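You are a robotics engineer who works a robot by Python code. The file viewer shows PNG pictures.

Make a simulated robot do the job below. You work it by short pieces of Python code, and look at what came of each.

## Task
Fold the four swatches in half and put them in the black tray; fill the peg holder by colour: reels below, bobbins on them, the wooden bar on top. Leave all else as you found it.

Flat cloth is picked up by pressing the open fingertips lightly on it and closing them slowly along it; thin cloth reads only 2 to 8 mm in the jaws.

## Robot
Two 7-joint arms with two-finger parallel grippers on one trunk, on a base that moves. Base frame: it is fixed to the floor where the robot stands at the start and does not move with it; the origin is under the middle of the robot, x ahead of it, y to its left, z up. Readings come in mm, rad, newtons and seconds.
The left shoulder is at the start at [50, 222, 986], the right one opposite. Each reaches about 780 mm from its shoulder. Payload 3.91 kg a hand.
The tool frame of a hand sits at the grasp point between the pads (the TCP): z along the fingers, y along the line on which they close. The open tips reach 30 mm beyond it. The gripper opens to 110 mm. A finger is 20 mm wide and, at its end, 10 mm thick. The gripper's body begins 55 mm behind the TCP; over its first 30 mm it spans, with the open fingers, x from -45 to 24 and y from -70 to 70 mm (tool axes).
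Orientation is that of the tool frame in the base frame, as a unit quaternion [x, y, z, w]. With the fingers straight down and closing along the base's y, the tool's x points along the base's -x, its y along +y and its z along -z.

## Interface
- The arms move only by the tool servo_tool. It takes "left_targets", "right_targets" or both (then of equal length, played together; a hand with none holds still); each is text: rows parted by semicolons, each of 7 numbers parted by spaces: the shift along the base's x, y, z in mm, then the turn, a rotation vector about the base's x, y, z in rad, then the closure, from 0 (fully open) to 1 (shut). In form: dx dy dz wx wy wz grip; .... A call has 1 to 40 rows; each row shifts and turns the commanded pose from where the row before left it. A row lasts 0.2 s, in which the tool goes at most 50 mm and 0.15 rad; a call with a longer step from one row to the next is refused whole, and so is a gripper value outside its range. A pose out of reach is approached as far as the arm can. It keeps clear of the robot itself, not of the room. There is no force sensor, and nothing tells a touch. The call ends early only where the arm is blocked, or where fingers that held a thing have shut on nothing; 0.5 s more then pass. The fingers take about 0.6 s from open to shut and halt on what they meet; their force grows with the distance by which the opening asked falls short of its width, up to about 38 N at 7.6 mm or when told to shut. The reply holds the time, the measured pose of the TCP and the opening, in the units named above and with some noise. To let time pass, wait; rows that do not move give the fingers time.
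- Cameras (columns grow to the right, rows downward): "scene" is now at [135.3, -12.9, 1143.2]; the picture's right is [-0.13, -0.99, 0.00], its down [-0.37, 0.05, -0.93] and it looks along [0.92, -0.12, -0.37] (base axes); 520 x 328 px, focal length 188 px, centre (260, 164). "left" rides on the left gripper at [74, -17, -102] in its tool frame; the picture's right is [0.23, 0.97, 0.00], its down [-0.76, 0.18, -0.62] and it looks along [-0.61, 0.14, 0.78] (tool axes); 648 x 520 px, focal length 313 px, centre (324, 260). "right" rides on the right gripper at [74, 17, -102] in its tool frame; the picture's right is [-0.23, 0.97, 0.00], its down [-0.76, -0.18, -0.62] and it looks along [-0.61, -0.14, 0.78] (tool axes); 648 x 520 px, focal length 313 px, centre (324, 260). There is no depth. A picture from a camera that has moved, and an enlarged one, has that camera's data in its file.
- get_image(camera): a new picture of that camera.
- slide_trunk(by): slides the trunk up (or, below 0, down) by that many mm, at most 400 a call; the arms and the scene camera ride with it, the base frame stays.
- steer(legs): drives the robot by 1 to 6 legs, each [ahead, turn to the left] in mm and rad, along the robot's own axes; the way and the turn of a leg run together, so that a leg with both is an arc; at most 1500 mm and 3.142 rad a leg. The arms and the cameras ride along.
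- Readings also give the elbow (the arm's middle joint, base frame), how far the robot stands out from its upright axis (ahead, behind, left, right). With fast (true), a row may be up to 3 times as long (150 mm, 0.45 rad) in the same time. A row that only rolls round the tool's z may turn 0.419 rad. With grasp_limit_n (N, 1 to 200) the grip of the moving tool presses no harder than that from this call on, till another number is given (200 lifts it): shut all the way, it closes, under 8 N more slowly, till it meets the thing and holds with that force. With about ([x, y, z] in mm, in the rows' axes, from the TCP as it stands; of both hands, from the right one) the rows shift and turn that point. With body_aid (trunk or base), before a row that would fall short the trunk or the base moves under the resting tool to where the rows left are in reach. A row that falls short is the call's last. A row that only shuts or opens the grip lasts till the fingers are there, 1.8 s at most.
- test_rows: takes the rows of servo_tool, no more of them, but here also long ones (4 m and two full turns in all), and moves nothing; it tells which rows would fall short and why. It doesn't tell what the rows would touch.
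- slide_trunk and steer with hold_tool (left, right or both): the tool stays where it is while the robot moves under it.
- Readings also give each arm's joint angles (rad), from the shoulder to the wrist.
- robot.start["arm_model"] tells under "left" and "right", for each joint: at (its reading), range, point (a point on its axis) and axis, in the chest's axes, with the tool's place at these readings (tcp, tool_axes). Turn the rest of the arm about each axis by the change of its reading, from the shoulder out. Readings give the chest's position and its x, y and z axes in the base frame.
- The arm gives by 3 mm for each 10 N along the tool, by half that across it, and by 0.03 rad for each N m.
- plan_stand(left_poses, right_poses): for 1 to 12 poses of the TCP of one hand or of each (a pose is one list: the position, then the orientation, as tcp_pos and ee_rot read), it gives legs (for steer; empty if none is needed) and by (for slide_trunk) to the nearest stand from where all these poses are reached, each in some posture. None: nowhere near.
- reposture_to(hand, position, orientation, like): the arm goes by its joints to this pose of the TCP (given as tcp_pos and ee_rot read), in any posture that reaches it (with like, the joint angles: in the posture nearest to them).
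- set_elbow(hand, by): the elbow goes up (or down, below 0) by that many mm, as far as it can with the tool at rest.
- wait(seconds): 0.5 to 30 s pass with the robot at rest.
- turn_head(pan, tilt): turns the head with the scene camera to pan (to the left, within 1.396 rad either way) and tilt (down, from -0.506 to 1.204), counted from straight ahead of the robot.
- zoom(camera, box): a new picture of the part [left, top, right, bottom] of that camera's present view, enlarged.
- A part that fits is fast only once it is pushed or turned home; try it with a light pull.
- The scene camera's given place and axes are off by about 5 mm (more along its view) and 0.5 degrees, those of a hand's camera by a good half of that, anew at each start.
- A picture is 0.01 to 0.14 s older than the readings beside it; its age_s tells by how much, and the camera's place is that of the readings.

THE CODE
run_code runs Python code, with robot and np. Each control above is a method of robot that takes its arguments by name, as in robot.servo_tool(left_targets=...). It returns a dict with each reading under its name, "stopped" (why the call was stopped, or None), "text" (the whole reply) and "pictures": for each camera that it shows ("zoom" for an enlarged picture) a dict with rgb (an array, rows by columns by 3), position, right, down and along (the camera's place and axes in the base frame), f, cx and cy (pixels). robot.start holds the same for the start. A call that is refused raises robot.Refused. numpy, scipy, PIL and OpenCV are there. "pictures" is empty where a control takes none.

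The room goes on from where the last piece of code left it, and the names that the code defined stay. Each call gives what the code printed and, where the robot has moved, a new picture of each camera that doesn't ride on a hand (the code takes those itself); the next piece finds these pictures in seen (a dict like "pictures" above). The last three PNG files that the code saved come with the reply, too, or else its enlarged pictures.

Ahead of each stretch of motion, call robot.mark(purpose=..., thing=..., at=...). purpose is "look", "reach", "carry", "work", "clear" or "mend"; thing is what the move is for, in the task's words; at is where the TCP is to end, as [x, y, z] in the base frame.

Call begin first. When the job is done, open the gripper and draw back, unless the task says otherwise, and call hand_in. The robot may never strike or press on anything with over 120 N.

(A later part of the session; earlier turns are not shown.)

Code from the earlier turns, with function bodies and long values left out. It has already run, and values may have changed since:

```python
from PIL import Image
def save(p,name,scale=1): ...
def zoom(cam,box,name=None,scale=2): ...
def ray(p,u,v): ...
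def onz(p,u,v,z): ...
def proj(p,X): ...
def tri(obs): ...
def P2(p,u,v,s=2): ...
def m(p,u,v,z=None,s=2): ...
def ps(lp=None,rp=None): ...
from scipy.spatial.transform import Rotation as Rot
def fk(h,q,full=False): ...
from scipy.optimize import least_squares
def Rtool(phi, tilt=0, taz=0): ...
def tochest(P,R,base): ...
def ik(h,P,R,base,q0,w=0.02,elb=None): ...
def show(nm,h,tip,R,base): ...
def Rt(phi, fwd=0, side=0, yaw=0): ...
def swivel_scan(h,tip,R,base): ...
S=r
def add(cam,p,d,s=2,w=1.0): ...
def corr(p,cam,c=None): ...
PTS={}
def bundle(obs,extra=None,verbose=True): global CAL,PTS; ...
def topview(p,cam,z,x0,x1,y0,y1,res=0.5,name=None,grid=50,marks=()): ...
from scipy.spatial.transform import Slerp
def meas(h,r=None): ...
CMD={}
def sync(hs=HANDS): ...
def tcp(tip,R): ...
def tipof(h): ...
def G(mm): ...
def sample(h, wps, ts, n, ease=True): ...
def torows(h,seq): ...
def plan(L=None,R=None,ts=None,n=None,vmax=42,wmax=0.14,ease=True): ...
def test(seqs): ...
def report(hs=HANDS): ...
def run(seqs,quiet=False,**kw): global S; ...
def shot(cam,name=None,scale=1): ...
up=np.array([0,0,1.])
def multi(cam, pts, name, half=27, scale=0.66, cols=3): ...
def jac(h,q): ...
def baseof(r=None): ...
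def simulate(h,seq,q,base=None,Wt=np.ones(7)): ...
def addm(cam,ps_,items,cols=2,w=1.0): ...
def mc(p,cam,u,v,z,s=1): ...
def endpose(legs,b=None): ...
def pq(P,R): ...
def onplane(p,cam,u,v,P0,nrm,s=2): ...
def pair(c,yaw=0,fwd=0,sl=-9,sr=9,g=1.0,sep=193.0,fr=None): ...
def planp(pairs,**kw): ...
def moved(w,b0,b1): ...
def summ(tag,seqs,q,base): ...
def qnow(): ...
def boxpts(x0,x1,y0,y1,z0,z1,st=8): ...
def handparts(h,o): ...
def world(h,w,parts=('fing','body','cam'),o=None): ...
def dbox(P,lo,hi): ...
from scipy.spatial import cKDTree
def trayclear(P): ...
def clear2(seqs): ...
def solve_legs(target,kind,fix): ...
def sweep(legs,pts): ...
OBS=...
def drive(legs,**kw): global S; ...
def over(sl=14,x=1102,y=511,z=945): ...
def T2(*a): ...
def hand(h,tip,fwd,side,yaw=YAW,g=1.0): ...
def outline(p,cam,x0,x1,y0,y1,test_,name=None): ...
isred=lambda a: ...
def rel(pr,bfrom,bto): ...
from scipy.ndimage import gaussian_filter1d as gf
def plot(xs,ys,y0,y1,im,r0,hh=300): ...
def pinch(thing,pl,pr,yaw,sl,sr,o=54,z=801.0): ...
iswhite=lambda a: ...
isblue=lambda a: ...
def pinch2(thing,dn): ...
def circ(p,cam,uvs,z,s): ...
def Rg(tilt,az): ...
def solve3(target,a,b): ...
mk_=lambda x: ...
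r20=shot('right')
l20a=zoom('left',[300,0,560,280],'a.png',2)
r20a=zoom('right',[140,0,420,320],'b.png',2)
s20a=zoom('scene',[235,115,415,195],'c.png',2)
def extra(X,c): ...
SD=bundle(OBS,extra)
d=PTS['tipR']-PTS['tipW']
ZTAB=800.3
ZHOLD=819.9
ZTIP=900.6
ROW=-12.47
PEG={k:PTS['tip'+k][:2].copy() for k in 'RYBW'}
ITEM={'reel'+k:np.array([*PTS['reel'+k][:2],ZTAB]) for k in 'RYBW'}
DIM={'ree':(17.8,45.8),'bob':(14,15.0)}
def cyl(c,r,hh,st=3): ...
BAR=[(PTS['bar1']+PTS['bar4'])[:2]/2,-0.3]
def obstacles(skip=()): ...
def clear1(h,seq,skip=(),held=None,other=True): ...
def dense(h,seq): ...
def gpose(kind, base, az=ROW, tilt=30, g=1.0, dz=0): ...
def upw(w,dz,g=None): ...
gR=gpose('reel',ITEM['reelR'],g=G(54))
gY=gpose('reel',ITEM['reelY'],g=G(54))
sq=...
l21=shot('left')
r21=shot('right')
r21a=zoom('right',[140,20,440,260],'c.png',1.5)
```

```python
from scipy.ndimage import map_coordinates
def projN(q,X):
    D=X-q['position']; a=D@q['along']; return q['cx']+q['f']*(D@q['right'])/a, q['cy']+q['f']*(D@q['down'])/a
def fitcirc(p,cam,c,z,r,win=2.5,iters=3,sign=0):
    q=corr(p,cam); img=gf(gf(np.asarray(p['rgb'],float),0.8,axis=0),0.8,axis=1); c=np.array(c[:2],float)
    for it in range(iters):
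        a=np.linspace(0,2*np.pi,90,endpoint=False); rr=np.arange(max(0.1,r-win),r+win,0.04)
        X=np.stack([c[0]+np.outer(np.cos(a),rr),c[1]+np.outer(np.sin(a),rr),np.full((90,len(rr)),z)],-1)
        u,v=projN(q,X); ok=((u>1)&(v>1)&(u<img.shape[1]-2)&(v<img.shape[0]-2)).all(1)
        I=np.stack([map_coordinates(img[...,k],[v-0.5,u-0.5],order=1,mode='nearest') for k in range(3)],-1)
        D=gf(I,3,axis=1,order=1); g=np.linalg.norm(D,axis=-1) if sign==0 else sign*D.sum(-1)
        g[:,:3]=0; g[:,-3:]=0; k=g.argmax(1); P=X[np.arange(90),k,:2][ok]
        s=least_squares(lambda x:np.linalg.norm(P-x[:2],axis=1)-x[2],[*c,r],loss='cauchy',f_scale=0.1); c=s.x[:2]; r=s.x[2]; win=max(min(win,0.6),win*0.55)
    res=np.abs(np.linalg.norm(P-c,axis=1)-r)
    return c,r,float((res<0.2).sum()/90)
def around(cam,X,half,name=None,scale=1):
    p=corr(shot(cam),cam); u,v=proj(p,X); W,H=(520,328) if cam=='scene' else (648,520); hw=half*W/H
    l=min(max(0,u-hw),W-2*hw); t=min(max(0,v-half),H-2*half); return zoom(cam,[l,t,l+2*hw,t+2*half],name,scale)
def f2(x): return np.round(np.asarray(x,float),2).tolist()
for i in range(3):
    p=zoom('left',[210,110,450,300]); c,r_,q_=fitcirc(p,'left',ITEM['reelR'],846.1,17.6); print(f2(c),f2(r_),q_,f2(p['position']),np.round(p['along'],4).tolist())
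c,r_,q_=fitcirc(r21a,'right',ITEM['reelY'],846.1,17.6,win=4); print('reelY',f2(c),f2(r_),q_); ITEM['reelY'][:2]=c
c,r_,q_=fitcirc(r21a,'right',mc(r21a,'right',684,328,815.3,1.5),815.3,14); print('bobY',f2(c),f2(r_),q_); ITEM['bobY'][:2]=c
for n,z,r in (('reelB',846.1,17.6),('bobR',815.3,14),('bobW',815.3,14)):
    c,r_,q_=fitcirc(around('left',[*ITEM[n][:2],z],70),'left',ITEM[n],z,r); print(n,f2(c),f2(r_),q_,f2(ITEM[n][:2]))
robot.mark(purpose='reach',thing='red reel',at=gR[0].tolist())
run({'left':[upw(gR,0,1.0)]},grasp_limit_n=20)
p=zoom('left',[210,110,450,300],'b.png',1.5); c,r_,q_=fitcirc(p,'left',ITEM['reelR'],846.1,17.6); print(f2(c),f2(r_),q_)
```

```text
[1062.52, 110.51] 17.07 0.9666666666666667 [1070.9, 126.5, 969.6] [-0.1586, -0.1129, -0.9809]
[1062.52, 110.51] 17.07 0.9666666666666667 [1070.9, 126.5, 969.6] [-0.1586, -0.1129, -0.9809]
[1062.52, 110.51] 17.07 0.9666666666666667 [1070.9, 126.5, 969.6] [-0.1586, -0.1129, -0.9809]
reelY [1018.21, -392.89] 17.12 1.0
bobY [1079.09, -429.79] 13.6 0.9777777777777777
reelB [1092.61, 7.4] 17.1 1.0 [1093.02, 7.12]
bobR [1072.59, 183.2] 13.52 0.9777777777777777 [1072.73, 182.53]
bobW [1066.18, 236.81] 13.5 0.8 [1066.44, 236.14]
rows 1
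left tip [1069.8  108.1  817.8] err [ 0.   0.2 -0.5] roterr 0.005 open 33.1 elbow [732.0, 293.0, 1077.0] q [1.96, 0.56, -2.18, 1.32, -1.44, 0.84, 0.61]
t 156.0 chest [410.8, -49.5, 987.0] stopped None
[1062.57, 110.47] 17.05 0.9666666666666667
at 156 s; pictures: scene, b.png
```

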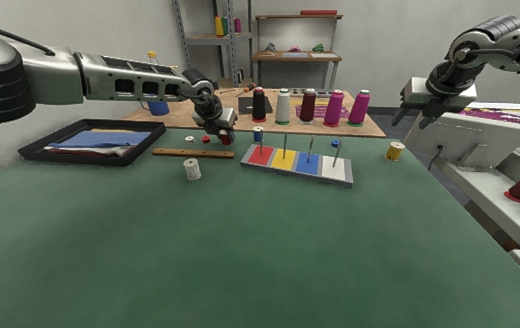

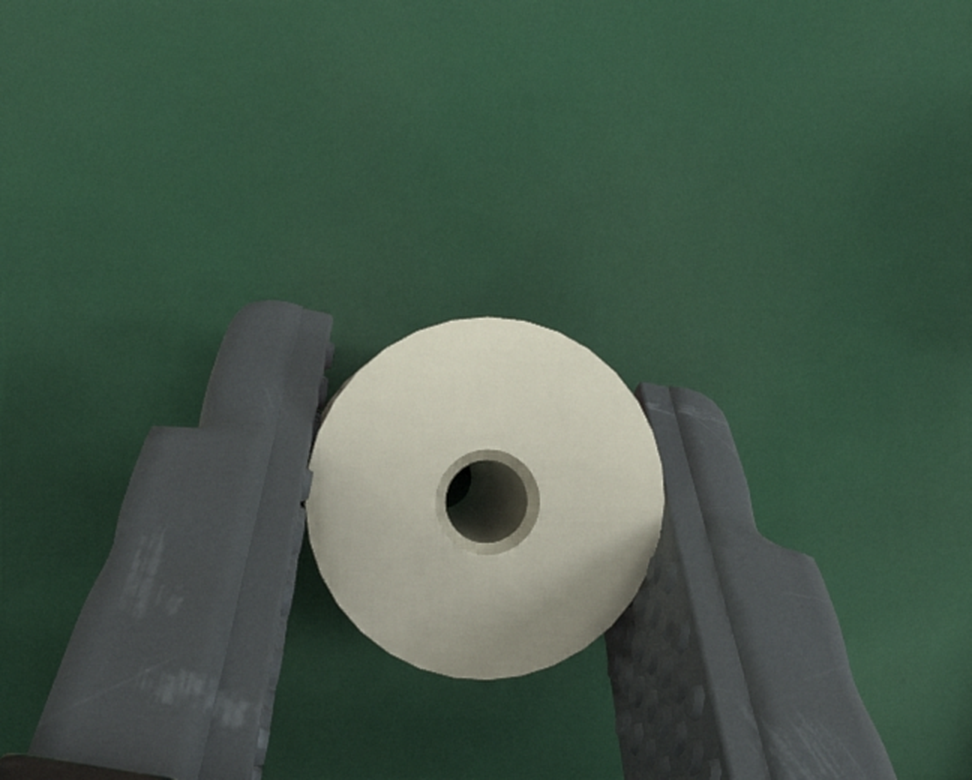

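```python
DIM={'ree':(17.1,45.8),'bob':(13.55,15.0)}
ITEM['reelB'][:2]=[1092.8,7.3]; ITEM['bobR'][:2]=[1072.6,182.9]; ITEM['bobW'][:2]=[1066.3,236.5]
HELD={}
def heldcloud(h,n):
    w=CMD[h]; return (cyl(ITEM[n],*DIM[n[:3]])-w[0])@w[1]
def carry(h,n,k,az=ROW,via=None,gap=8,go=True):
    w=CMD[h]; hc=heldcloud(h,n); b=(ITEM[n]-w[0])@w[1]   # bottom centre in the tool frame
    Rn=Rot.from_euler('z',az,degrees=True).as_matrix()@Rot.from_euler('z',-np.degrees(np.arctan2(w[1][1,2],w[1][0,2])),degrees=True).as_matrix()@w[1]
    at=lambda base,R:(np.array(base,float)-R@b,R,1.0)
    tgt=np.array([*PEG[k],ZTIP+gap]); src=ITEM[n]; d=tgt[:2]-src[:2]; L=np.linalg.norm(d)
    Rm=lambda t:Slerp([0,1],Rot.from_matrix([w[1],Rn]))(t).as_matrix()
    if via is None: via=[([*(src[:2]+d*min(0.06,8/L)),ZTAB+50],0.05),([*(src[:2]+d*0.45),ZTIP+16],0.5),([*(tgt[:2]-d/L*22),ZTIP+gap+9],0.95)]
    wp=[at(v,Rm(t)) for v,t in via]+[at(tgt,Rn)]
    ds=np.cumsum([np.linalg.norm(a[0]-b_[0])+12 for a,b_ in zip(wp,[w]+wp[:-1])]); ts=list(ds/ds[-1])
    sq=plan(**{h[0].upper():wp},ts=ts,n=int(ds[-1]/24)+1)
    t=test(sq); print(t); summ('carry',sq,qnow(),baseof()); best=clear1(h,dense(h,sq[h]),skip=(n,),held=hc)
    HELD[h]=dict(n=n,b=b,k=k)
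    if go and 'every' in t and min(best.values())>5:
        robot.mark(purpose='carry',thing=NAME(n),at=at([*PEG[k],seat(n)],Rn)[0].tolist()); run(sq); return True
    return False
def NAME(n): return {'R':'red','Y':'yellow','B':'blue','W':'white'}[n[-1]]+(' reel' if n[0]=='r' else ' bobbin')
def seat(n): return ZHOLD if n[0]=='r' else ZHOLD+45.8
carry('left','reelR','R')
l22=shot('left','a.png',1.5)
```

```text
every row is in reach
   carry left n 12 err 0 q2min 0.37 q3min -2.17 q4 1.31..1.52 q6 0.87..1.07 elb ymax 292 zmin 1082 end [ 713.   242.9 1153.1]
    left lowest 819.2 {'pegR': 14.3}
rows 12
left tip [988.5 -12.6 926.6] err [0.1 0.4 0. ] roterr 0.005 open 32.9 elbow [711.0, 242.0, 1155.0] q [2.24, 0.37, -2.1, 1.52, -1.35, 1.04, 0.92]
t 158.9 chest [410.8, -49.4, 986.6] stopped None
at 159 s; pictures: scene, a.png
```

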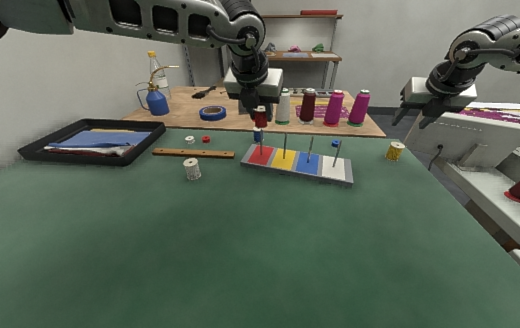

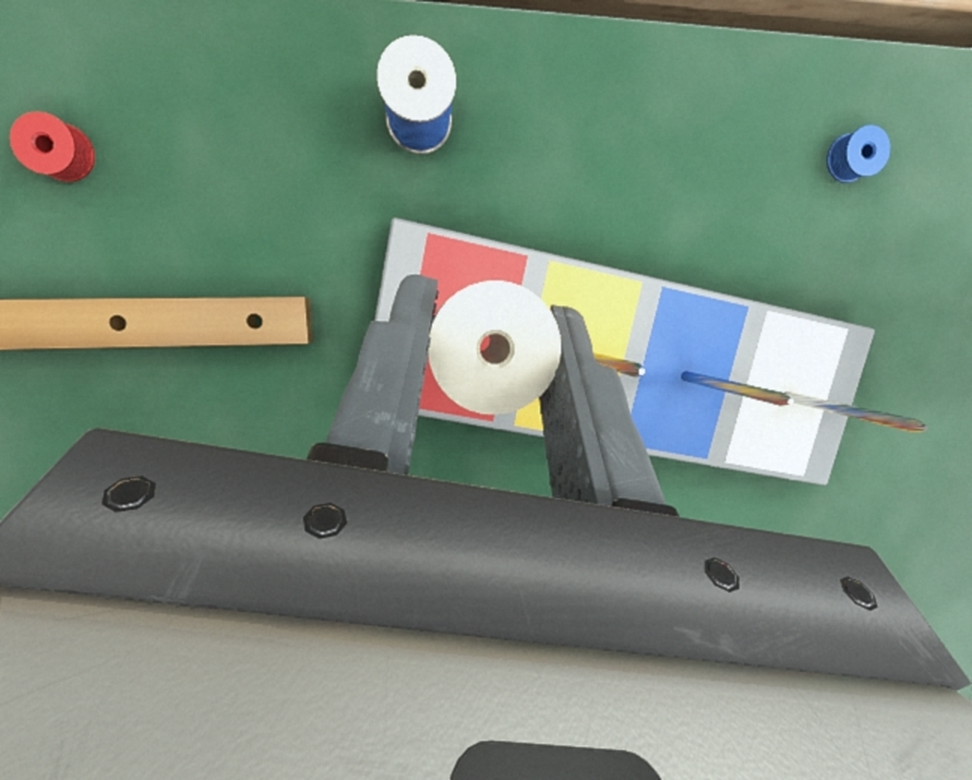

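```python
UX=np.array([np.cos(np.radians(ROW)),np.sin(np.radians(ROW))]); UY=np.array([-UX[1],UX[0]])
PW,PL=53.8,91.7
def patchfit(p,cam,show=None):
    # shift (dx,dy), turn and height error of the holder as this picture sees it, from the coloured patches' edges
    q=corr(p,cam); img=gf(gf(np.asarray(p['rgb'],float),0.8,axis=0),0.8,axis=1)
    P0=[];N=[]
    for k in 'RYBW':
        for s in (1,-1):
            for t in np.linspace(-22,22,12): P0.append(PEG[k]+s*PL/2*UX+t*UY); N.append(s*UX)
            for t in np.linspace(-41,41,20): P0.append(PEG[k]+s*PW/2*UY+t*UX); N.append(s*UY)
    P0=np.array(P0);N=np.array(N); rr=np.arange(-2.6,2.6,0.05)
    X=np.concatenate([P0[:,None]+N[:,None]*rr[None,:,None],np.full((len(P0),len(rr),1),ZHOLD)],-1)
    u,v=projN(q,X); ok=((u>1)&(v>1)&(u<img.shape[1]-2)&(v<img.shape[0]-2)).all(1)
    I=np.stack([map_coordinates(img[...,k],[v-0.5,u-0.5],order=1,mode='nearest') for k in range(3)],-1)
    g=np.linalg.norm(gf(I,4,axis=1,order=1),axis=-1); g[:,:4]=0; g[:,-4:]=0; d=rr[g.argmax(1)]
    con=np.linalg.norm(I[:,8]-I[:,-8],axis=1); gr=I[:,-8]; ok&=(con>35)&(gr.max(1)-gr.min(1)<22)&(gr.mean(1)>0.75*np.median(gr[ok&(con>35)].mean(1)))
    C=q['position'][:2]; H=q['position'][2]-ZHOLD; mid=(PEG['R']+PEG['W'])/2
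    def mod(x,P): return x[:2]+x[2]*np.column_stack([-(P-mid)[:,1],(P-mid)[:,0]])+x[3]/H*(P-C)
    s=least_squares(lambda x:np.concatenate([((mod(x,P0[ok])*N[ok]).sum(1)+x[4]-d[ok])/0.15,[x[3]/1.0,x[2]/0.004]]),np.zeros(5),loss='cauchy')
    inl=(np.abs(s.fun[:-2])<2).sum()
    return s.x,{k:mod(np.r_[s.x[:3],0],PEG[k][None])[0] for k in 'RYBW'},inl
def align(h,name=None):
    H=HELD[h]; n,k=H['n'],H['k']; w=CMD[h]; r,hh=DIM[n[:3]]; top=w[0]+w[1]@H['b']+[0,0,hh]
    p=around(h,top,60,name); c,r_,q_=fitcirc(p,h,top,top[2],r)
    pm=around(h,[*((PEG[k]*2+(PEG['R']+PEG['W'])/2)/3),ZHOLD],125); x,sh,inl=patchfit(pm,h)
    print('part',f2(c),'r',f2(r_),q_,'| holder shift',f2(sh[k]),'turn %.2f deg dz %.2f edge %.2f'%(np.degrees(x[2]),x[3],x[4]),inl)
    e=PEG[k]+sh[k]-c; print('   by patches: move',f2(e))
    i='RYBW'.index(k); es=[]
    for j in (i-1,i+1):
        if 0<=j<4:
            kk='RYBW'[j]; pt=around(h,[*PEG[kk],ZTIP],44); ct,rt,qt=fitcirc(pt,h,PEG[kk]+sh[kk],ZTIP,1.2,win=1.1,iters=4,sign=-1)
            print('   tip',kk,f2(ct-PEG[kk]),f2(rt),f2(qt),'move',f2(ct-PEG[kk]+PEG[k]-c))
    return e
e=align('left','b.png')
a=around('left',[*PEG['Y'],ZTIP],44,'c.png'); s=around('scene',[*PEG['R'],ZTIP+10],28,'a.png',2)
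```

```text
part [981.16, -10.4] r 17.1 0.9555555555555556 | holder shift [-0.26, 0.42] turn -0.07 deg dz -0.01 edge 0.12 130
   by patches: move [0.1, -0.55]
   tip Y [-0.39, 0.63] 1.23 1.0 move [-0.02, -0.35]
at 159 s; pictures: b.png, c.png, a.png
```

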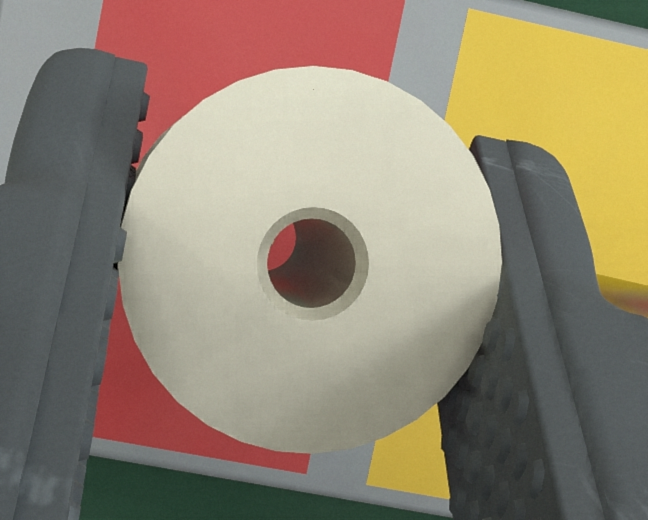

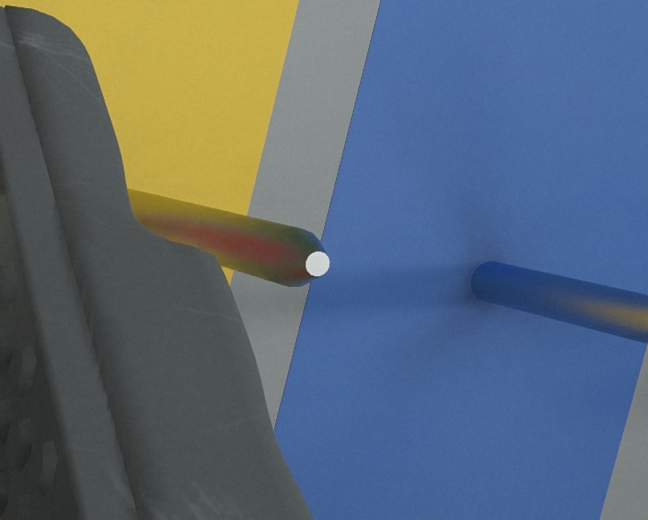

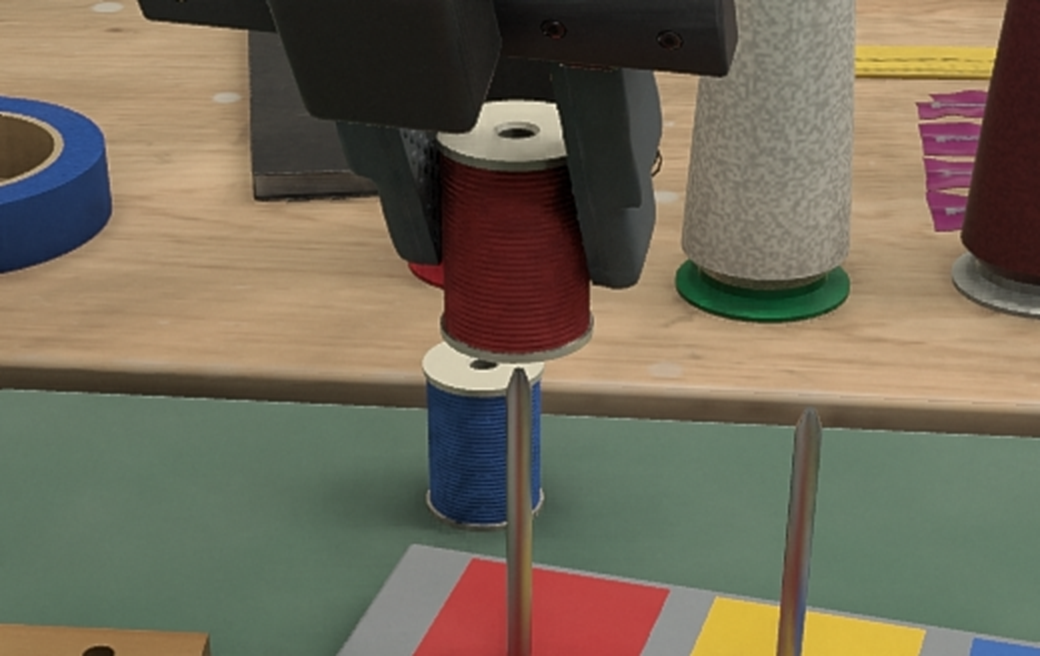

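```python
def insert(h,e,press=0.5):
    H=HELD[h]; n,k=H['n'],H['k']; w=CMD[h]; bz=(w[0]+w[1]@H['b'])[2]; dz=seat(n)-press-bz; E=np.array([e[0],e[1],0])
    P=lambda d:(w[0]+E+d*up,w[1],1.0)
    rest=abs(dz)-19; m=max(2,int(rest/14)+1)
    zs=[-3,-7.5,-13,-19]+list(-19-(rest-3)*np.arange(1,m+1)/m)+[dz]
    sq={h:[P(d) for d in zs]}
    clear1(h,dense(h,sq[h]),skip=(n,'peg'+k))
    robot.mark(purpose='carry',thing=NAME(n),at=P(dz)[0].tolist()); run(sq)
    ITEM[n]=np.array([*PEG[k],seat(n)])
insert('left',[0.05,-0.45])
a=zoom('left',[210,110,450,300],'b.png',1.5); s=around('scene',[*PEG['R'],850],30,'a.png',2)
```

```text
left lowest 832.3 {'holder': 12.4, 'pegY': 25.4}
rows 11
left tip [988.7 -13.4 837.3] err [ 0.2  0.1 -0.1] roterr 0.005 open 32.9 elbow [732.0, 239.0, 1125.0] q [2.12, 0.35, -2.2, 1.61, -1.54, 0.88, 1.1]
t 161.4 chest [410.8, -49.5, 986.6] stopped None
at 161 s; pictures: scene, b.png, a.png
```

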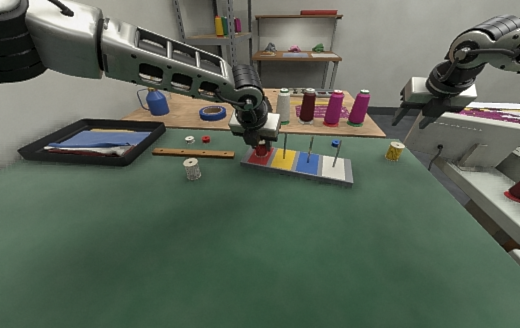

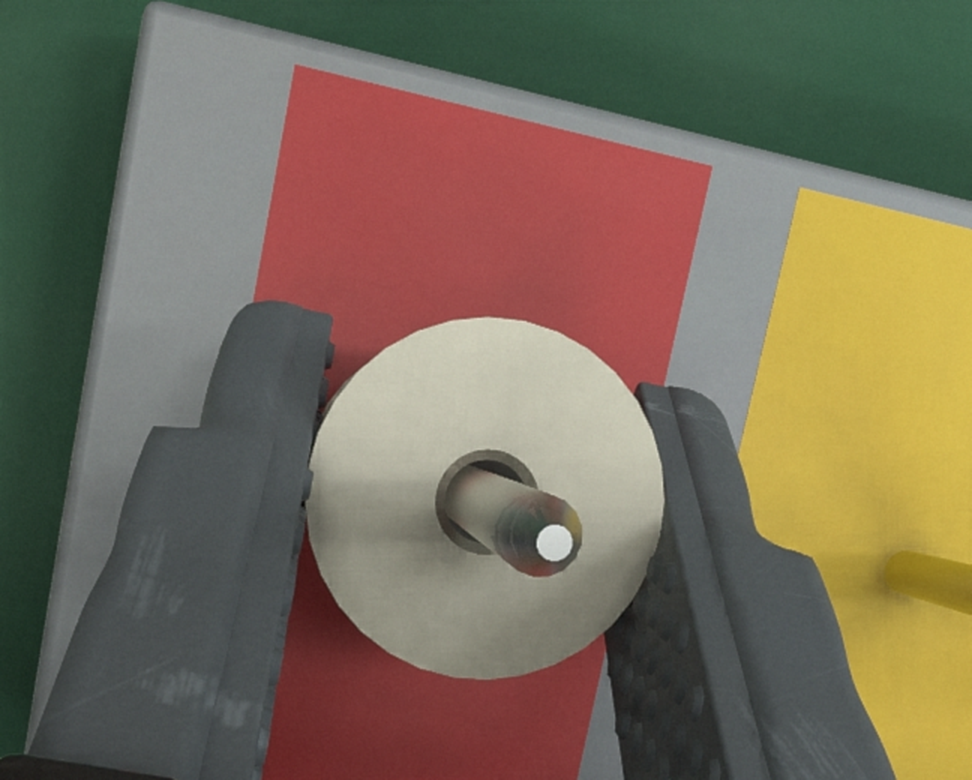

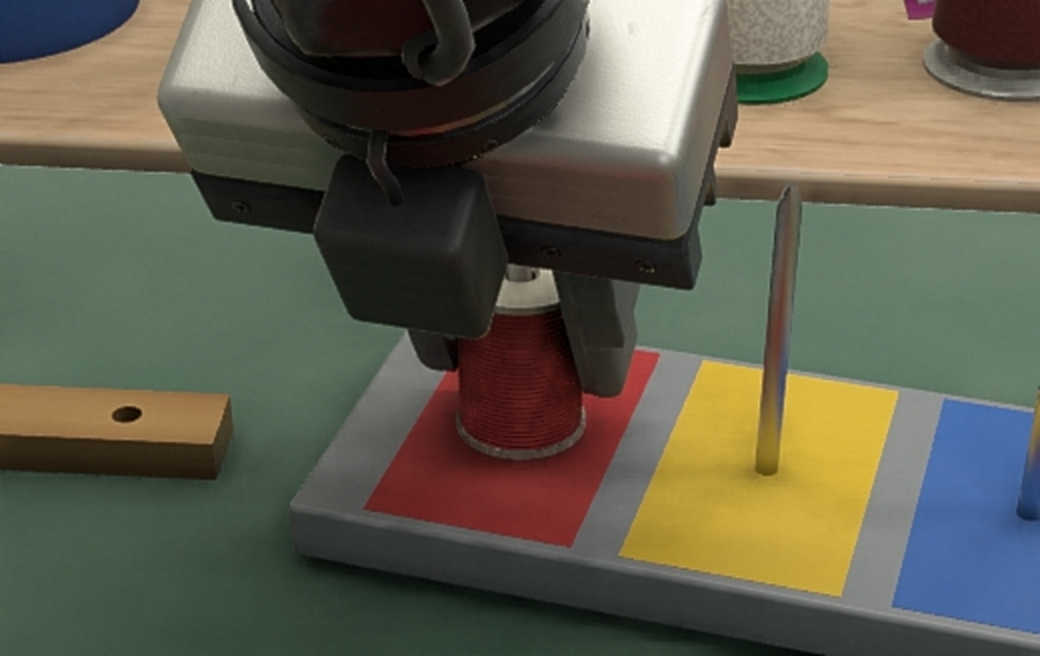

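```python
def release(h,o,rise,go=True):
    w=CMD[h]; n=HELD[h]['n']
    robot.mark(purpose='clear',thing=NAME(n),at=upw(w,rise)[0].tolist())
    run({h:[upw(w,0,G(o))]},quiet=True); print('opening',S[h+'_opening'])
def reach(h,n,az=ROW,tilt=30,o=50,first=None,go=True,high=925,lim=4.5):
    w=CMD[h]; g=gpose(n,ITEM[n],az,tilt,G(o)); tz=lambda x:(x[0]+30*x[1][:,2])[2]
    Rm=lambda t:Slerp([0,1],Rot.from_matrix([w[1],g[1]]))(t).as_matrix()
    d=g[0]-w[0]; d[2]=0; L=np.linalg.norm(d); wp=[]
    if first is not None: wp=list(first)
    elif tz(w)<905:
        wp.append((w[0]+up*(897-tz(w))*0.85,w[1],w[2])); wp.append((w[0]+d*min(0.3,35/L)+up*(high-tz(w)),Rm(0.15),w[2]))
    ztop=ZTAB+DIM[n[:3]][1]
    if L>200: wp.append((g[0]-d*min(0.35,70/L)+up*(high-8-tz(g)),Rm(0.8),G(o)))
    wp+= [(g[0]-d/L*4+up*(ztop+22-tz(g)),g[1],G(o)),g]
    ds=np.cumsum([np.linalg.norm(a[0]-b_[0])+14 for a,b_ in zip(wp,[w]+wp[:-1])]); ts=list(ds/ds[-1])
    sq=plan(**{h[0].upper():wp},ts=ts,n=int(ds[-1]/26)+1)
    t=test(sq); print(t); summ('reach',sq,qnow(),baseof()); best=clear1(h,dense(h,sq[h]))
    if go and 'every' in t and min(best.values())>lim:
        robot.mark(purpose='reach',thing=NAME(n),at=g[0].tolist()); run(sq); return True
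    print('NOT RUN'); return False
def grasp(h,n,name=None):
    r,hh=DIM[n[:3]]; top=ITEM[n]+[0,0,hh]; c,r_,q_=fitcirc(around(h,top,60),h,top,top[2],r,win=3.5)
    off=(np.r_[c,top[2]]-top)@CMD[h][1]; print('before',f2(c),f2(r_),q_,'off in tool',f2(off))
    if abs(off[1])>2 or abs(off[0])>3 or q_<0.6: print('NOT CLOSED'); return False
    run({h:[upw(CMD[h],0,1.0)]},quiet=True,grasp_limit_n=20)
    c,r_,q_=fitcirc(around(h,top,60,name),h,np.r_[c,0],top[2],r); print('after',f2(c),f2(r_),q_,'opening',S[h+'_opening'])
    return abs(S[h+'_opening']-2*r)<3.5
release('left',48,60)
for az in (ROW,-20): print(az); clear1('left',[gpose('reel',ITEM['reelB'],az,30,G(50))],other=False)
if reach('left','reelB') and grasp('left','reelB','b.png'):
    if carry('left','reelB','B'):
        e=align('left','c.png'); l22=shot('left','a.png',1.5)
```

```text
opening 47.9
-12.47
    left lowest 813.2 {'reelB': 7.9, 'pegR': 10.8, 'reelR': 13.9}
-20
    left lowest 813.2 {'reelB': 7.9, 'reelR': 14.6, 'pegR': 18.3}
every row is in reach
   reach left n 12 err 0 q2min 0.23 q3min -2.18 q4 0.98..1.60 q6 0.90..1.06 elb ymax 241 zmin 1061 end [ 764.   198.3 1061.2]
    left lowest 813.2 {'reelR': 6.5, 'reelB': 7.5, 'pegR': 10.8, 'holder': 19.3, 'pegY': 23.7}
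rows 12
left tip [1100.1    5.8  817.8] err [ 0.6  0.1 -0.4] roterr 0.005 open 50.9 elbow [765.0, 199.0, 1059.0] q [1.85, 0.23, -2.1, 0.98, -1.37, 0.91, 0.6]
t 164.8 chest [410.8, -49.5, 986.7] stopped None
before [1092.5, 7.94] 17.04 0.9777777777777777 off in tool [-0.37, -0.56, -0.21]
after [1092.53, 8.09] 17.03 0.9444444444444444 opening 32.7
every row is in reach
   carry left n 14 err 0 q2min 0.01 q3min -2.09 q4 0.98..1.30 q6 0.93..1.13 elb ymax 199 zmin 1065 end [ 722.2  137.1 1153.2]
    left lowest 819.4 {'pegR': 12.9, 'pegB': 14.1, 'reelR': 17.5, 'pegY': 21.9}
rows 14
left tip [ 959.7 -141.6  926.5] err [-0.   0.2  0. ] roterr 0.005 open 32.7 elbow [721.0, 137.0, 1154.0] q [2.2, 0.01, -2.02, 1.3, -1.3, 1.11, 1.07]
t 169.5 chest [410.8, -49.5, 986.7] stopped None
part [952.02, -139.22] r 17.08 0.9333333333333333 | holder shift [-0.39, 0.25] turn -0.06 deg dz -0.44 edge 0.14 137
   by patches: move [0.61, -0.81]
   tip Y [-0.35, 0.36] 1.23 1.0 move [0.65, -0.7]
   tip W [-0.51, 0.64] 1.22 1.0 move [0.49, -0.41]
at 169 s; pictures: scene, b.png, c.png, a.png
```

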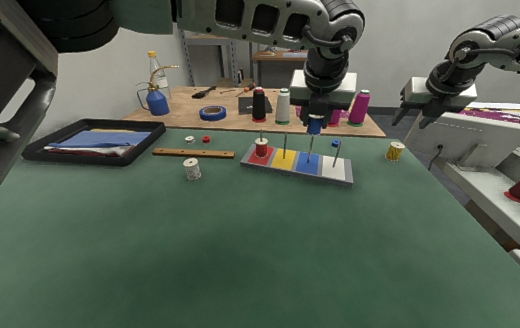

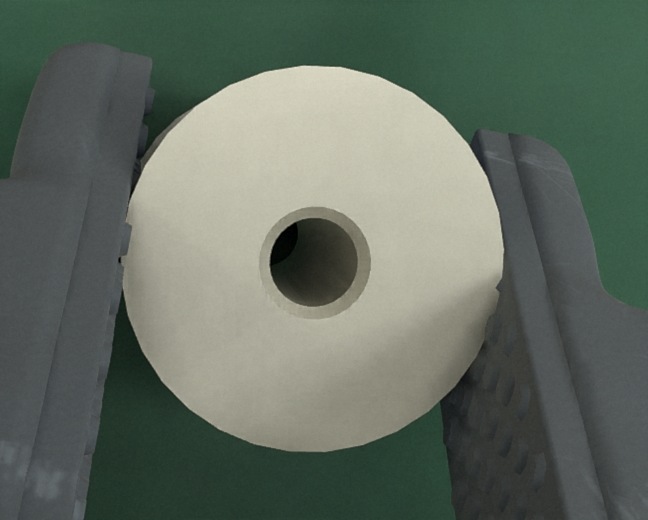

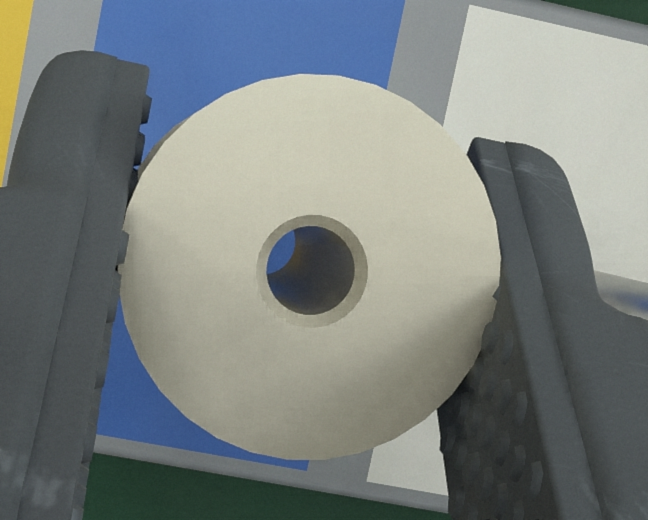

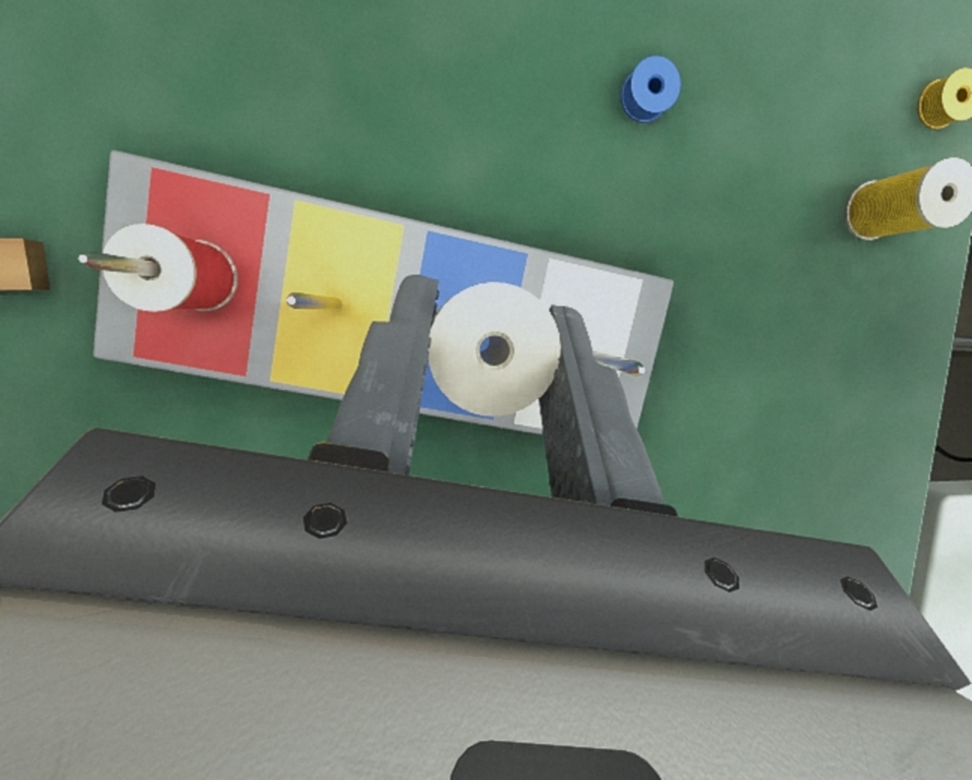

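```python
def seated(h,name=None):
    H=HELD[h]; n,k=H['n'],H['k']; w=CMD[h]; r,hh=DIM[n[:3]]; top=w[0]+w[1]@H['b']+[0,0,hh]
    p=around(h,top,75,name); c,r_,q_=fitcirc(p,h,top,top[2],r); ct,rt,qt=fitcirc(p,h,c,ZTIP,1.2,win=1.1,iters=4,sign=-1)
    dz=meas(h)[0][2]-w[0][2]; print('seat: r',f2(r_),'tip-part',f2(ct-c),f2(rt),f2(qt),'give %.1f'%dz)
    return abs(r_-r)<0.3 and dz<2.5 and not S['stopped']
insert('left',[0.58,-0.6])
if seated('left','b.png'):
    release('left',48,60)
    if reach('left','reelW') and grasp('left','reelW') and carry('left','reelW','W'):
        e=align('left','c.png'); l22=shot('left','a.png',1.5)
```

```text
left lowest 832.3 {'holder': 12.4, 'pegY': 25.1, 'pegW': 25.2}
rows 11
left tip [ 960.9 -142.2  836.8] err [ 0.6  0.2 -0.5] roterr 0.005 open 32.7 elbow [737.0, 127.0, 1126.0] q [2.09, -0.02, -2.15, 1.39, -1.42, 0.93, 1.23]
t 172.0 chest [410.8, -49.5, 987.0] stopped None
seat: r 17.02 tip-part [-0.84, 0.41] 1.21 1.0 give -0.5
opening 47.7
every row is in reach
   reach left n 20 err 0 q2min -0.02 q3min -2.42 q4 1.35..2.13 q6 0.90..1.07 elb ymax 400 zmin 1098 end [ 629.   399.6 1098.2]
    left lowest 813.2 {'reelB': 6.5, 'reelW': 6.7, 'pegB': 13.5, 'pegY': 18.6, 'holder': 19.0, 'pegW': 23.6}
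rows 20
left tip [902.  156.7 817.8] err [-0.5 -0.4 -0.5] roterr 0.006 open 50.5 elbow [630.0, 414.0, 1058.0] q [2.13, 1.09, -2.14, 2.13, -1.83, 1.04, 0.96]
t 177.0 chest [410.7, -49.5, 986.3] stopped None
before [894.86, 159.6] 17.06 0.9666666666666667 off in tool [-0.76, -0.62, -0.44]
after [895.01, 160.09] 17.08 0.9444444444444444 opening 32.9
every row is in reach
   carry left n 20 err 0 q2min -0.16 q3min -2.13 q4 1.10..2.12 q6 1.07..1.25 elb ymax 413 zmin 1062 end [ 728.    84.3 1123.2]
    left lowest 819.7 {'pegW': 14.0, 'pegB': 17.0, 'pegY': 28.8}
rows 20
left tip [ 945.6 -206.4  925.7] err [ 0.  -0.1 -0.8] roterr 0.002 open 32.9 elbow [730.0, 86.0, 1120.0] q [2.06, -0.15, -1.83, 1.1, -1.45, 1.26, 1.11]
t 182.6 chest [410.8, -49.5, 986.6] stopped None
part [937.83, -204.05] r 16.98 0.9333333333333333 | holder shift [-0.42, 0.43] turn -0.07 deg dz -0.46 edge 0.15 112
   by patches: move [0.52, -0.25]
   tip B [-0.42, 0.51] 1.22 1.0 move [0.52, -0.18]
at 183 s; pictures: scene, b.png, c.png, a.png
```

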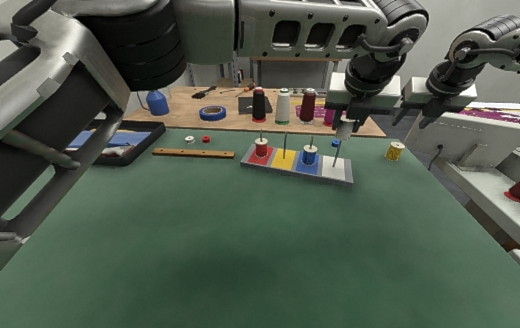

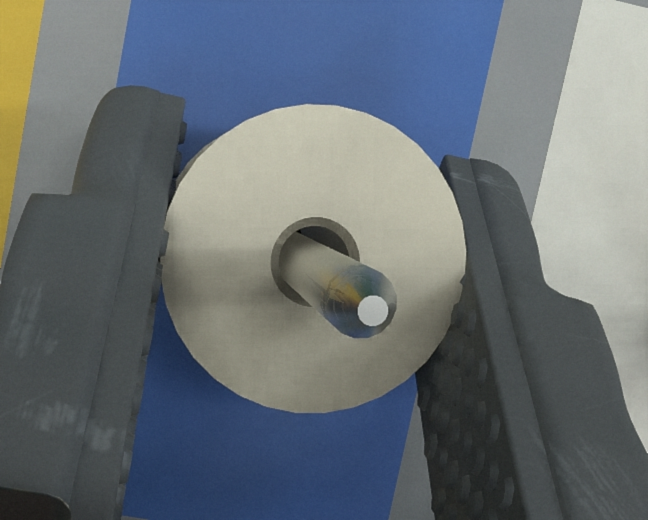

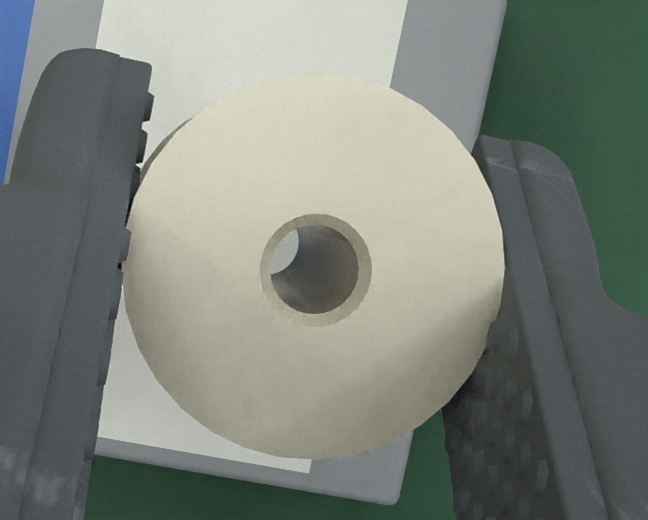

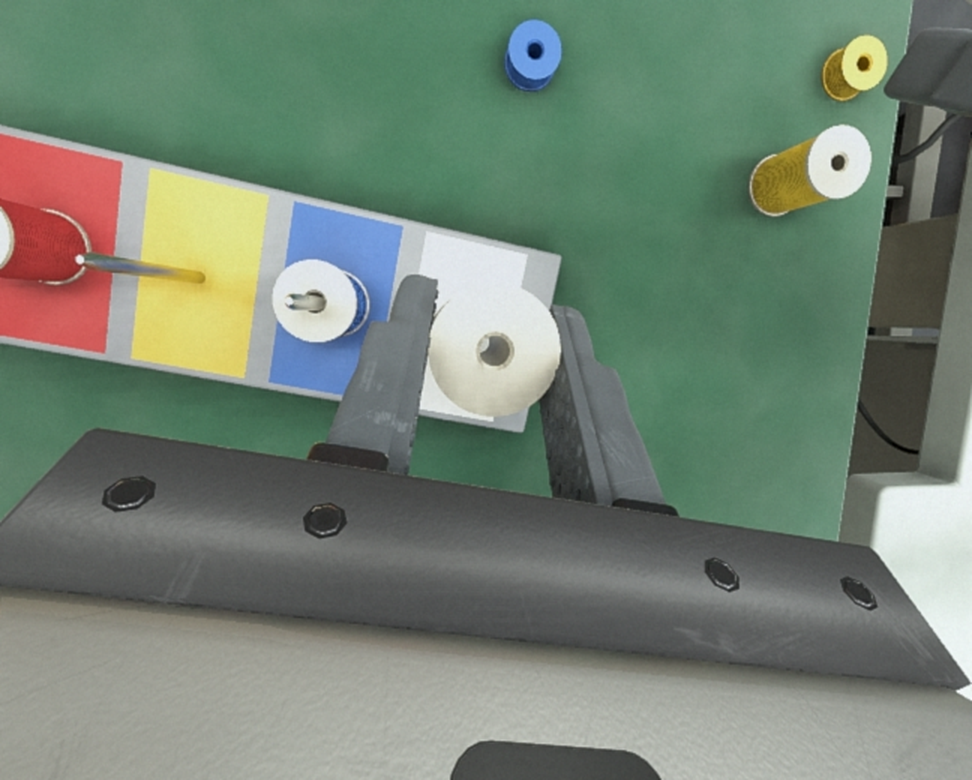

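```python
insert('left',[0.15,-0.1])
if seated('left','b.png'):
    release('left',48,60)
    if reach('left','bobR',o=44):
        l23=zoom('left',[180,80,480,320],'a.png',1.5)
        gY=gpose('reel',ITEM['reelY'],g=G(50))
        sq=plan(R=[upw(gY,45),gY],ts=[0.45,1],n=6); print(test(sq)); best=clear1('right',dense('right',sq['right']))
        if min(best.values())>4.5:
            robot.mark(purpose='reach',thing='yellow reel',at=gY[0].tolist()); run(sq)
            if grasp('right','reelY') and carry('right','reelY','Y'):
                e=align('right'); r22=shot('right','c.png',1.5)
```

```text
left lowest 832.3 {'holder': 12.4, 'pegB': 25.4, 'reelB': 32.7}
rows 11
left tip [ 945.8 -205.6  837.2] err [ 0.1  0.8 -0.1] roterr 0.002 open 32.9 elbow [744.0, 84.0, 1089.0] q [1.96, -0.16, -1.96, 1.21, -1.55, 1.11, 1.25]
t 185.1 chest [410.8, -49.5, 986.9] stopped None
seat: r 17.09 tip-part [0.19, -0.59] 1.22 1.0 give -0.1
opening 47.9
every row is in reach
   reach left n 24 err 0 q2min -0.16 q3min -2.00 q4 1.15..1.41 q6 0.91..1.23 elb ymax 339 zmin 1040 end [ 715.3  339.2 1040.9]
    left lowest 801.5 {'bobW': 3.1, 'reelW': 6.9, 'bobR': 7.9, 'reelB': 10.0, 'pegW': 10.9, 'pegB': 14.8, 'holder': 19.0, 'pegY': 20.1, 'pegR': 22.4}
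NOT RUN
at 186 s; pictures: scene, b.png
```

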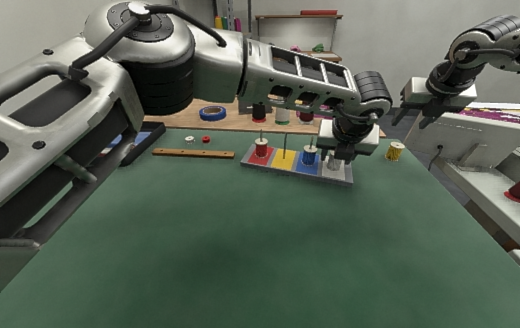

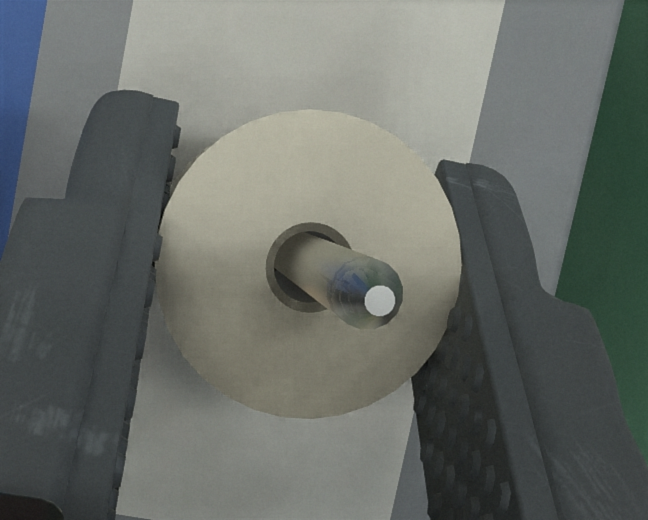

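```python
w=CMD['left']; g=gpose('bobR',ITEM['bobR'],g=G(38)); d=g[0]-w[0]; d[2]=0
first=[(w[0]+up*55,w[1],w[2]),(w[0]+d*0.09+up*92,w[1],G(44))]
if reach('left','bobR',o=38,first=first,high=930):
    l23=zoom('left',[180,80,480,320],'a.png',1.5)
    gY=gpose('reel',ITEM['reelY'],g=G(50))
    sq=plan(R=[upw(gY,45),gY],ts=[0.45,1],n=6); print(test(sq)); best=clear1('right',dense('right',sq['right']))
    if min(best.values())>4.5:
        robot.mark(purpose='reach',thing='yellow reel',at=gY[0].tolist()); run(sq)
        if grasp('right','reelY','b.png') and carry('right','reelY','Y'):
            e=align('right'); r22=shot('right','c.png',1.5)
```

```text
every row is in reach
   reach left n 24 err 0 q2min -0.16 q3min -2.00 q4 1.15..1.41 q6 0.91..1.24 elb ymax 339 zmin 1040 end [ 715.3  339.4 1040.5]
    left lowest 801.5 {'bobW': 4.6, 'bobR': 4.9, 'reelW': 6.9, 'reelB': 10.0, 'pegW': 12.7, 'pegB': 18.5, 'holder': 19.3, 'pegY': 24.2, 'pegR': 26.0}
rows 24
left tip [1074.7  183.3  806.7] err [-0.4  0.9  0.2] roterr 0.002 open 39.0 elbow [714.0, 341.0, 1039.0] q [1.84, 0.75, -1.99, 1.29, -1.52, 0.92, 0.42]
t 191.0 chest [410.7, -49.5, 986.0] stopped None
every row is in reach
    right lowest 813.2 {'reelY': 7.9}
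rows 6
right tip [1025.3 -394.6  818.1] err [ 0.2 -0.1 -0.1] roterr 0.003 open 50.0 elbow [654.0, -472.0, 1065.0] q [1.96, 0.71, -2.14, 1.35, -1.6, 0.95, 0.82]
t 192.7 chest [410.7, -49.4, 985.9] stopped None
before [1018.21, -392.78] 17.05 1.0 off in tool [-0.02, -0.11, -0.01]
after [1018.14, -393.26] 17.02 0.9555555555555556 opening 32.5
every row is in reach
   carry right n 18 err 0 q2min 0.04 q3min -2.13 q4 1.28..1.40 q6 0.98..1.29 elb ymax -286 zmin 1070 end [ 698.7 -287.  1141.7]
    right lowest 819.8 {'pegY': 14.1, 'pegB': 17.6, 'pegW': 33.3}
rows 18
right tip [974.4 -77.5 926.6] err [ 0.2 -0.1  0. ] roterr 0.004 open 32.5 elbow [699.0, -287.0, 1141.0] q [2.14, 0.04, -1.96, 1.28, -1.43, 1.29, 1.33]
t 198.0 chest [410.8, -49.5, 986.2] stopped None
part [967.26, -76.16] r 17.0 0.9333333333333333 | holder shift [-0.6, 0.53] turn -0.02 deg dz -0.69 edge 0.13 126
   by patches: move [-0.6, 0.87]
   tip R [-0.63, 0.18] 1.24 1.0 move [-0.62, 0.52]
   tip B [-0.6, 0.56] 1.22 1.0 move [-0.59, 0.89]
at 198 s; pictures: scene, a.png, b.png, c.png
```

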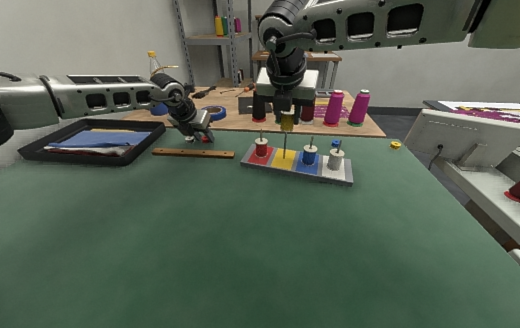

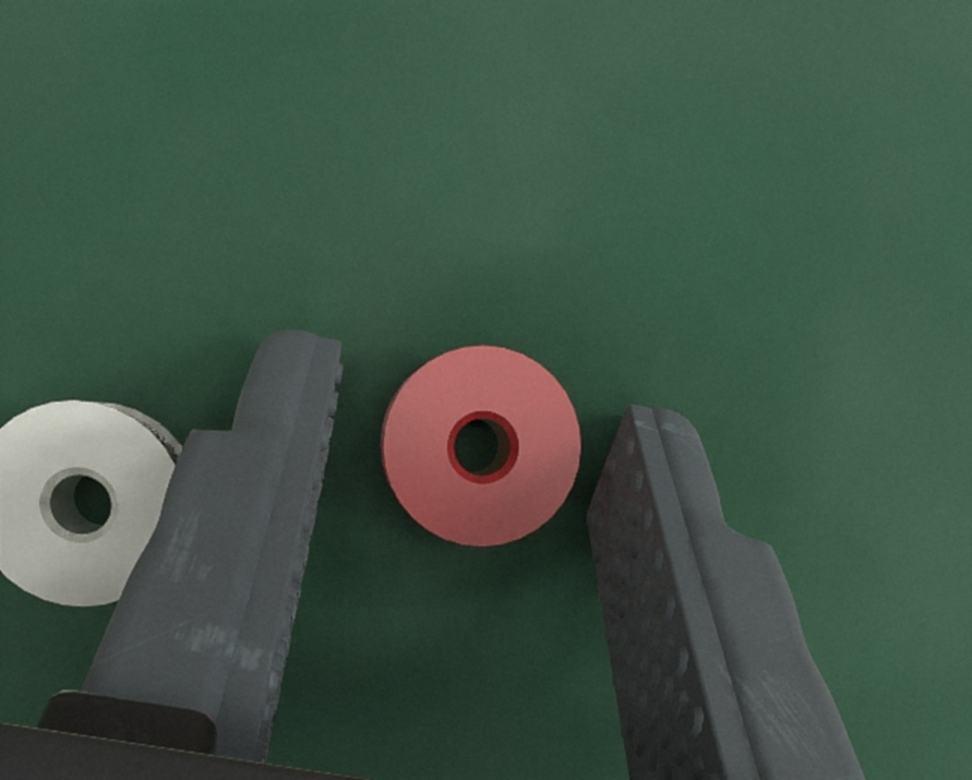

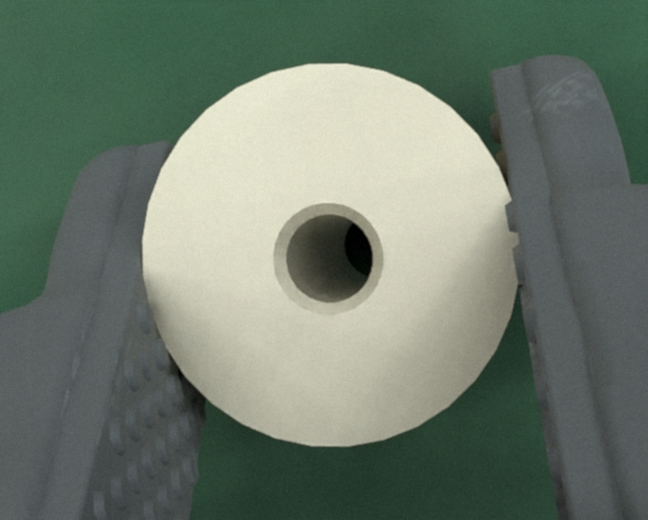

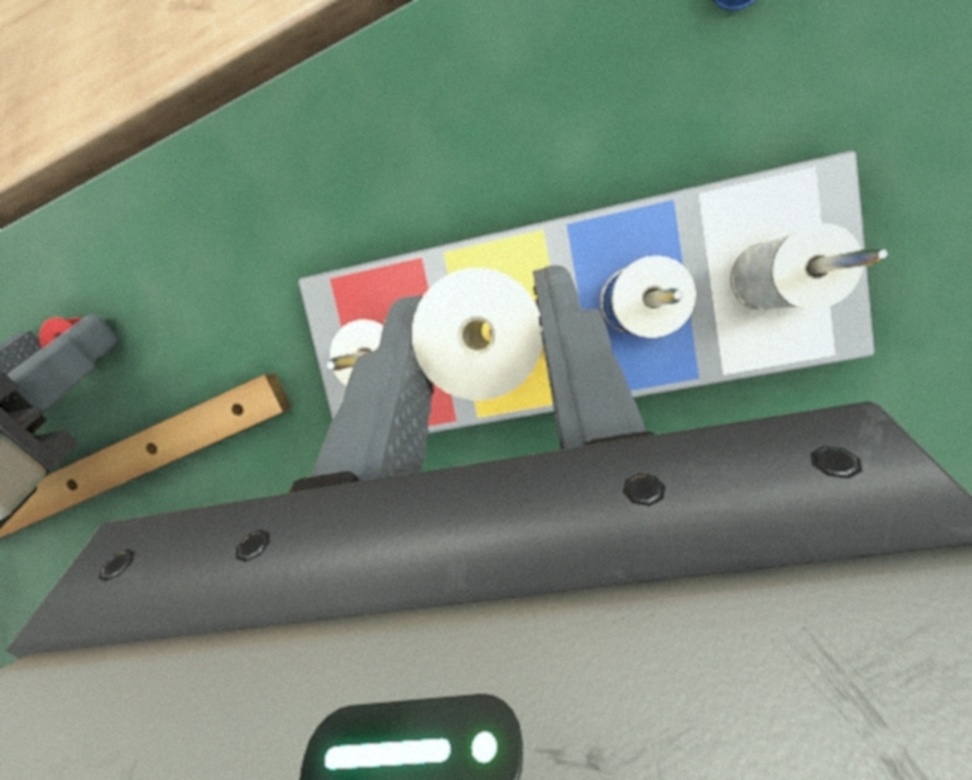

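```python
def firstup(h,n,o,f=0.1):
    w=CMD[h]; g=gpose(n,ITEM[n]); d=g[0]-w[0]; d[2]=0; tz=(w[0]+30*w[1][:,2])[2]; L=np.linalg.norm(d)
    return [(w[0]+up*(893-tz),w[1],w[2]),(w[0]+d/L*32+up*(929-tz),w[1],G(o))]
insert('right',[-0.5,0.65])
if seated('right','b.png'):
    release('right',46,60)
    if reach('right','bobB',o=42,first=firstup('right','bobB',44),high=930) and grasp('right','bobB','a.png') and carry('right','bobB','B'):
        e=align('right'); r22=zoom('right',[160,100,520,330],'c.png',1.5)
```

```text
right lowest 832.3 {'holder': 12.4, 'pegB': 25.7, 'pegR': 25.7, 'reelR': 32.1, 'reelB': 33.2}
rows 11
right tip [973.6 -76.7 837.1] err [-0.1  0.  -0.3] roterr 0.004 open 32.5 elbow [717.0, -287.0, 1107.0] q [2.02, 0.04, -2.05, 1.38, -1.57, 1.16, 1.49]
t 200.7 chest [410.8, -49.5, 986.2] stopped None
seat: r 16.96 tip-part [0.19, -0.19] 1.26 1.0 give -0.3
opening 46.5
every row is in reach
   reach right n 16 err 0 q2min 0.04 q3min -2.07 q4 1.01..1.37 q6 1.01..1.28 elb ymax -288 zmin 1050 end [ 724.  -357.6 1050.3]
    right lowest 801.5 {'reelY': 5.4, 'bobB': 7.1, 'reelR': 10.5, 'reelB': 11.5, 'pegY': 15.6, 'holder': 19.5, 'pegR': 24.6, 'pegB': 25.4, 'pegW': 34.2}
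rows 16
right tip [1080.9 -246.8  805.9] err [-0.4  0.3 -0.7] roterr 0.004 open 43.5 elbow [724.0, -358.0, 1050.0] q [1.82, 0.27, -2.07, 1.02, -1.56, 1.01, 0.95]
t 204.9 chest [410.8, -49.5, 986.4] stopped None
before [1077.79, -245.81] 13.53 1.0 off in tool [-0.97, -0.45, -0.56]
after [1077.4, -246.67] 13.56 0.8444444444444444 opening 25.1
every row is in reach
   carry right n 12 err 0 q2min 0.26 q3min -2.05 q4 1.01..1.54 q6 1.03..1.26 elb ymax -352 zmin 1055 end [ 685.3 -352.2 1144.8]
    right lowest 807.9 {'pegB': 9.7}
rows 12
right tip [ 955.4 -140.3  914.7] err [-0.2  0.6 -0.2] roterr 0.007 open 25.1 elbow [684.0, -351.0, 1146.0] q [2.18, 0.26, -1.99, 1.54, -1.49, 1.25, 1.38]
t 209.2 chest [410.8, -49.5, 985.7] stopped None
part [951.58, -139.65] r 13.55 0.7888888888888889 | holder shift [-0.74, 0.48] turn -0.03 deg dz -0.60 edge 0.13 133
   by patches: move [0.69, -0.13]
   tip Y [-0.82, 0.16] 1.25 1.0 move [0.61, -0.45]
   tip W [-0.79, 0.63] 1.22 1.0 move [0.64, 0.02]
at 209 s; pictures: scene, b.png, a.png, c.png
```

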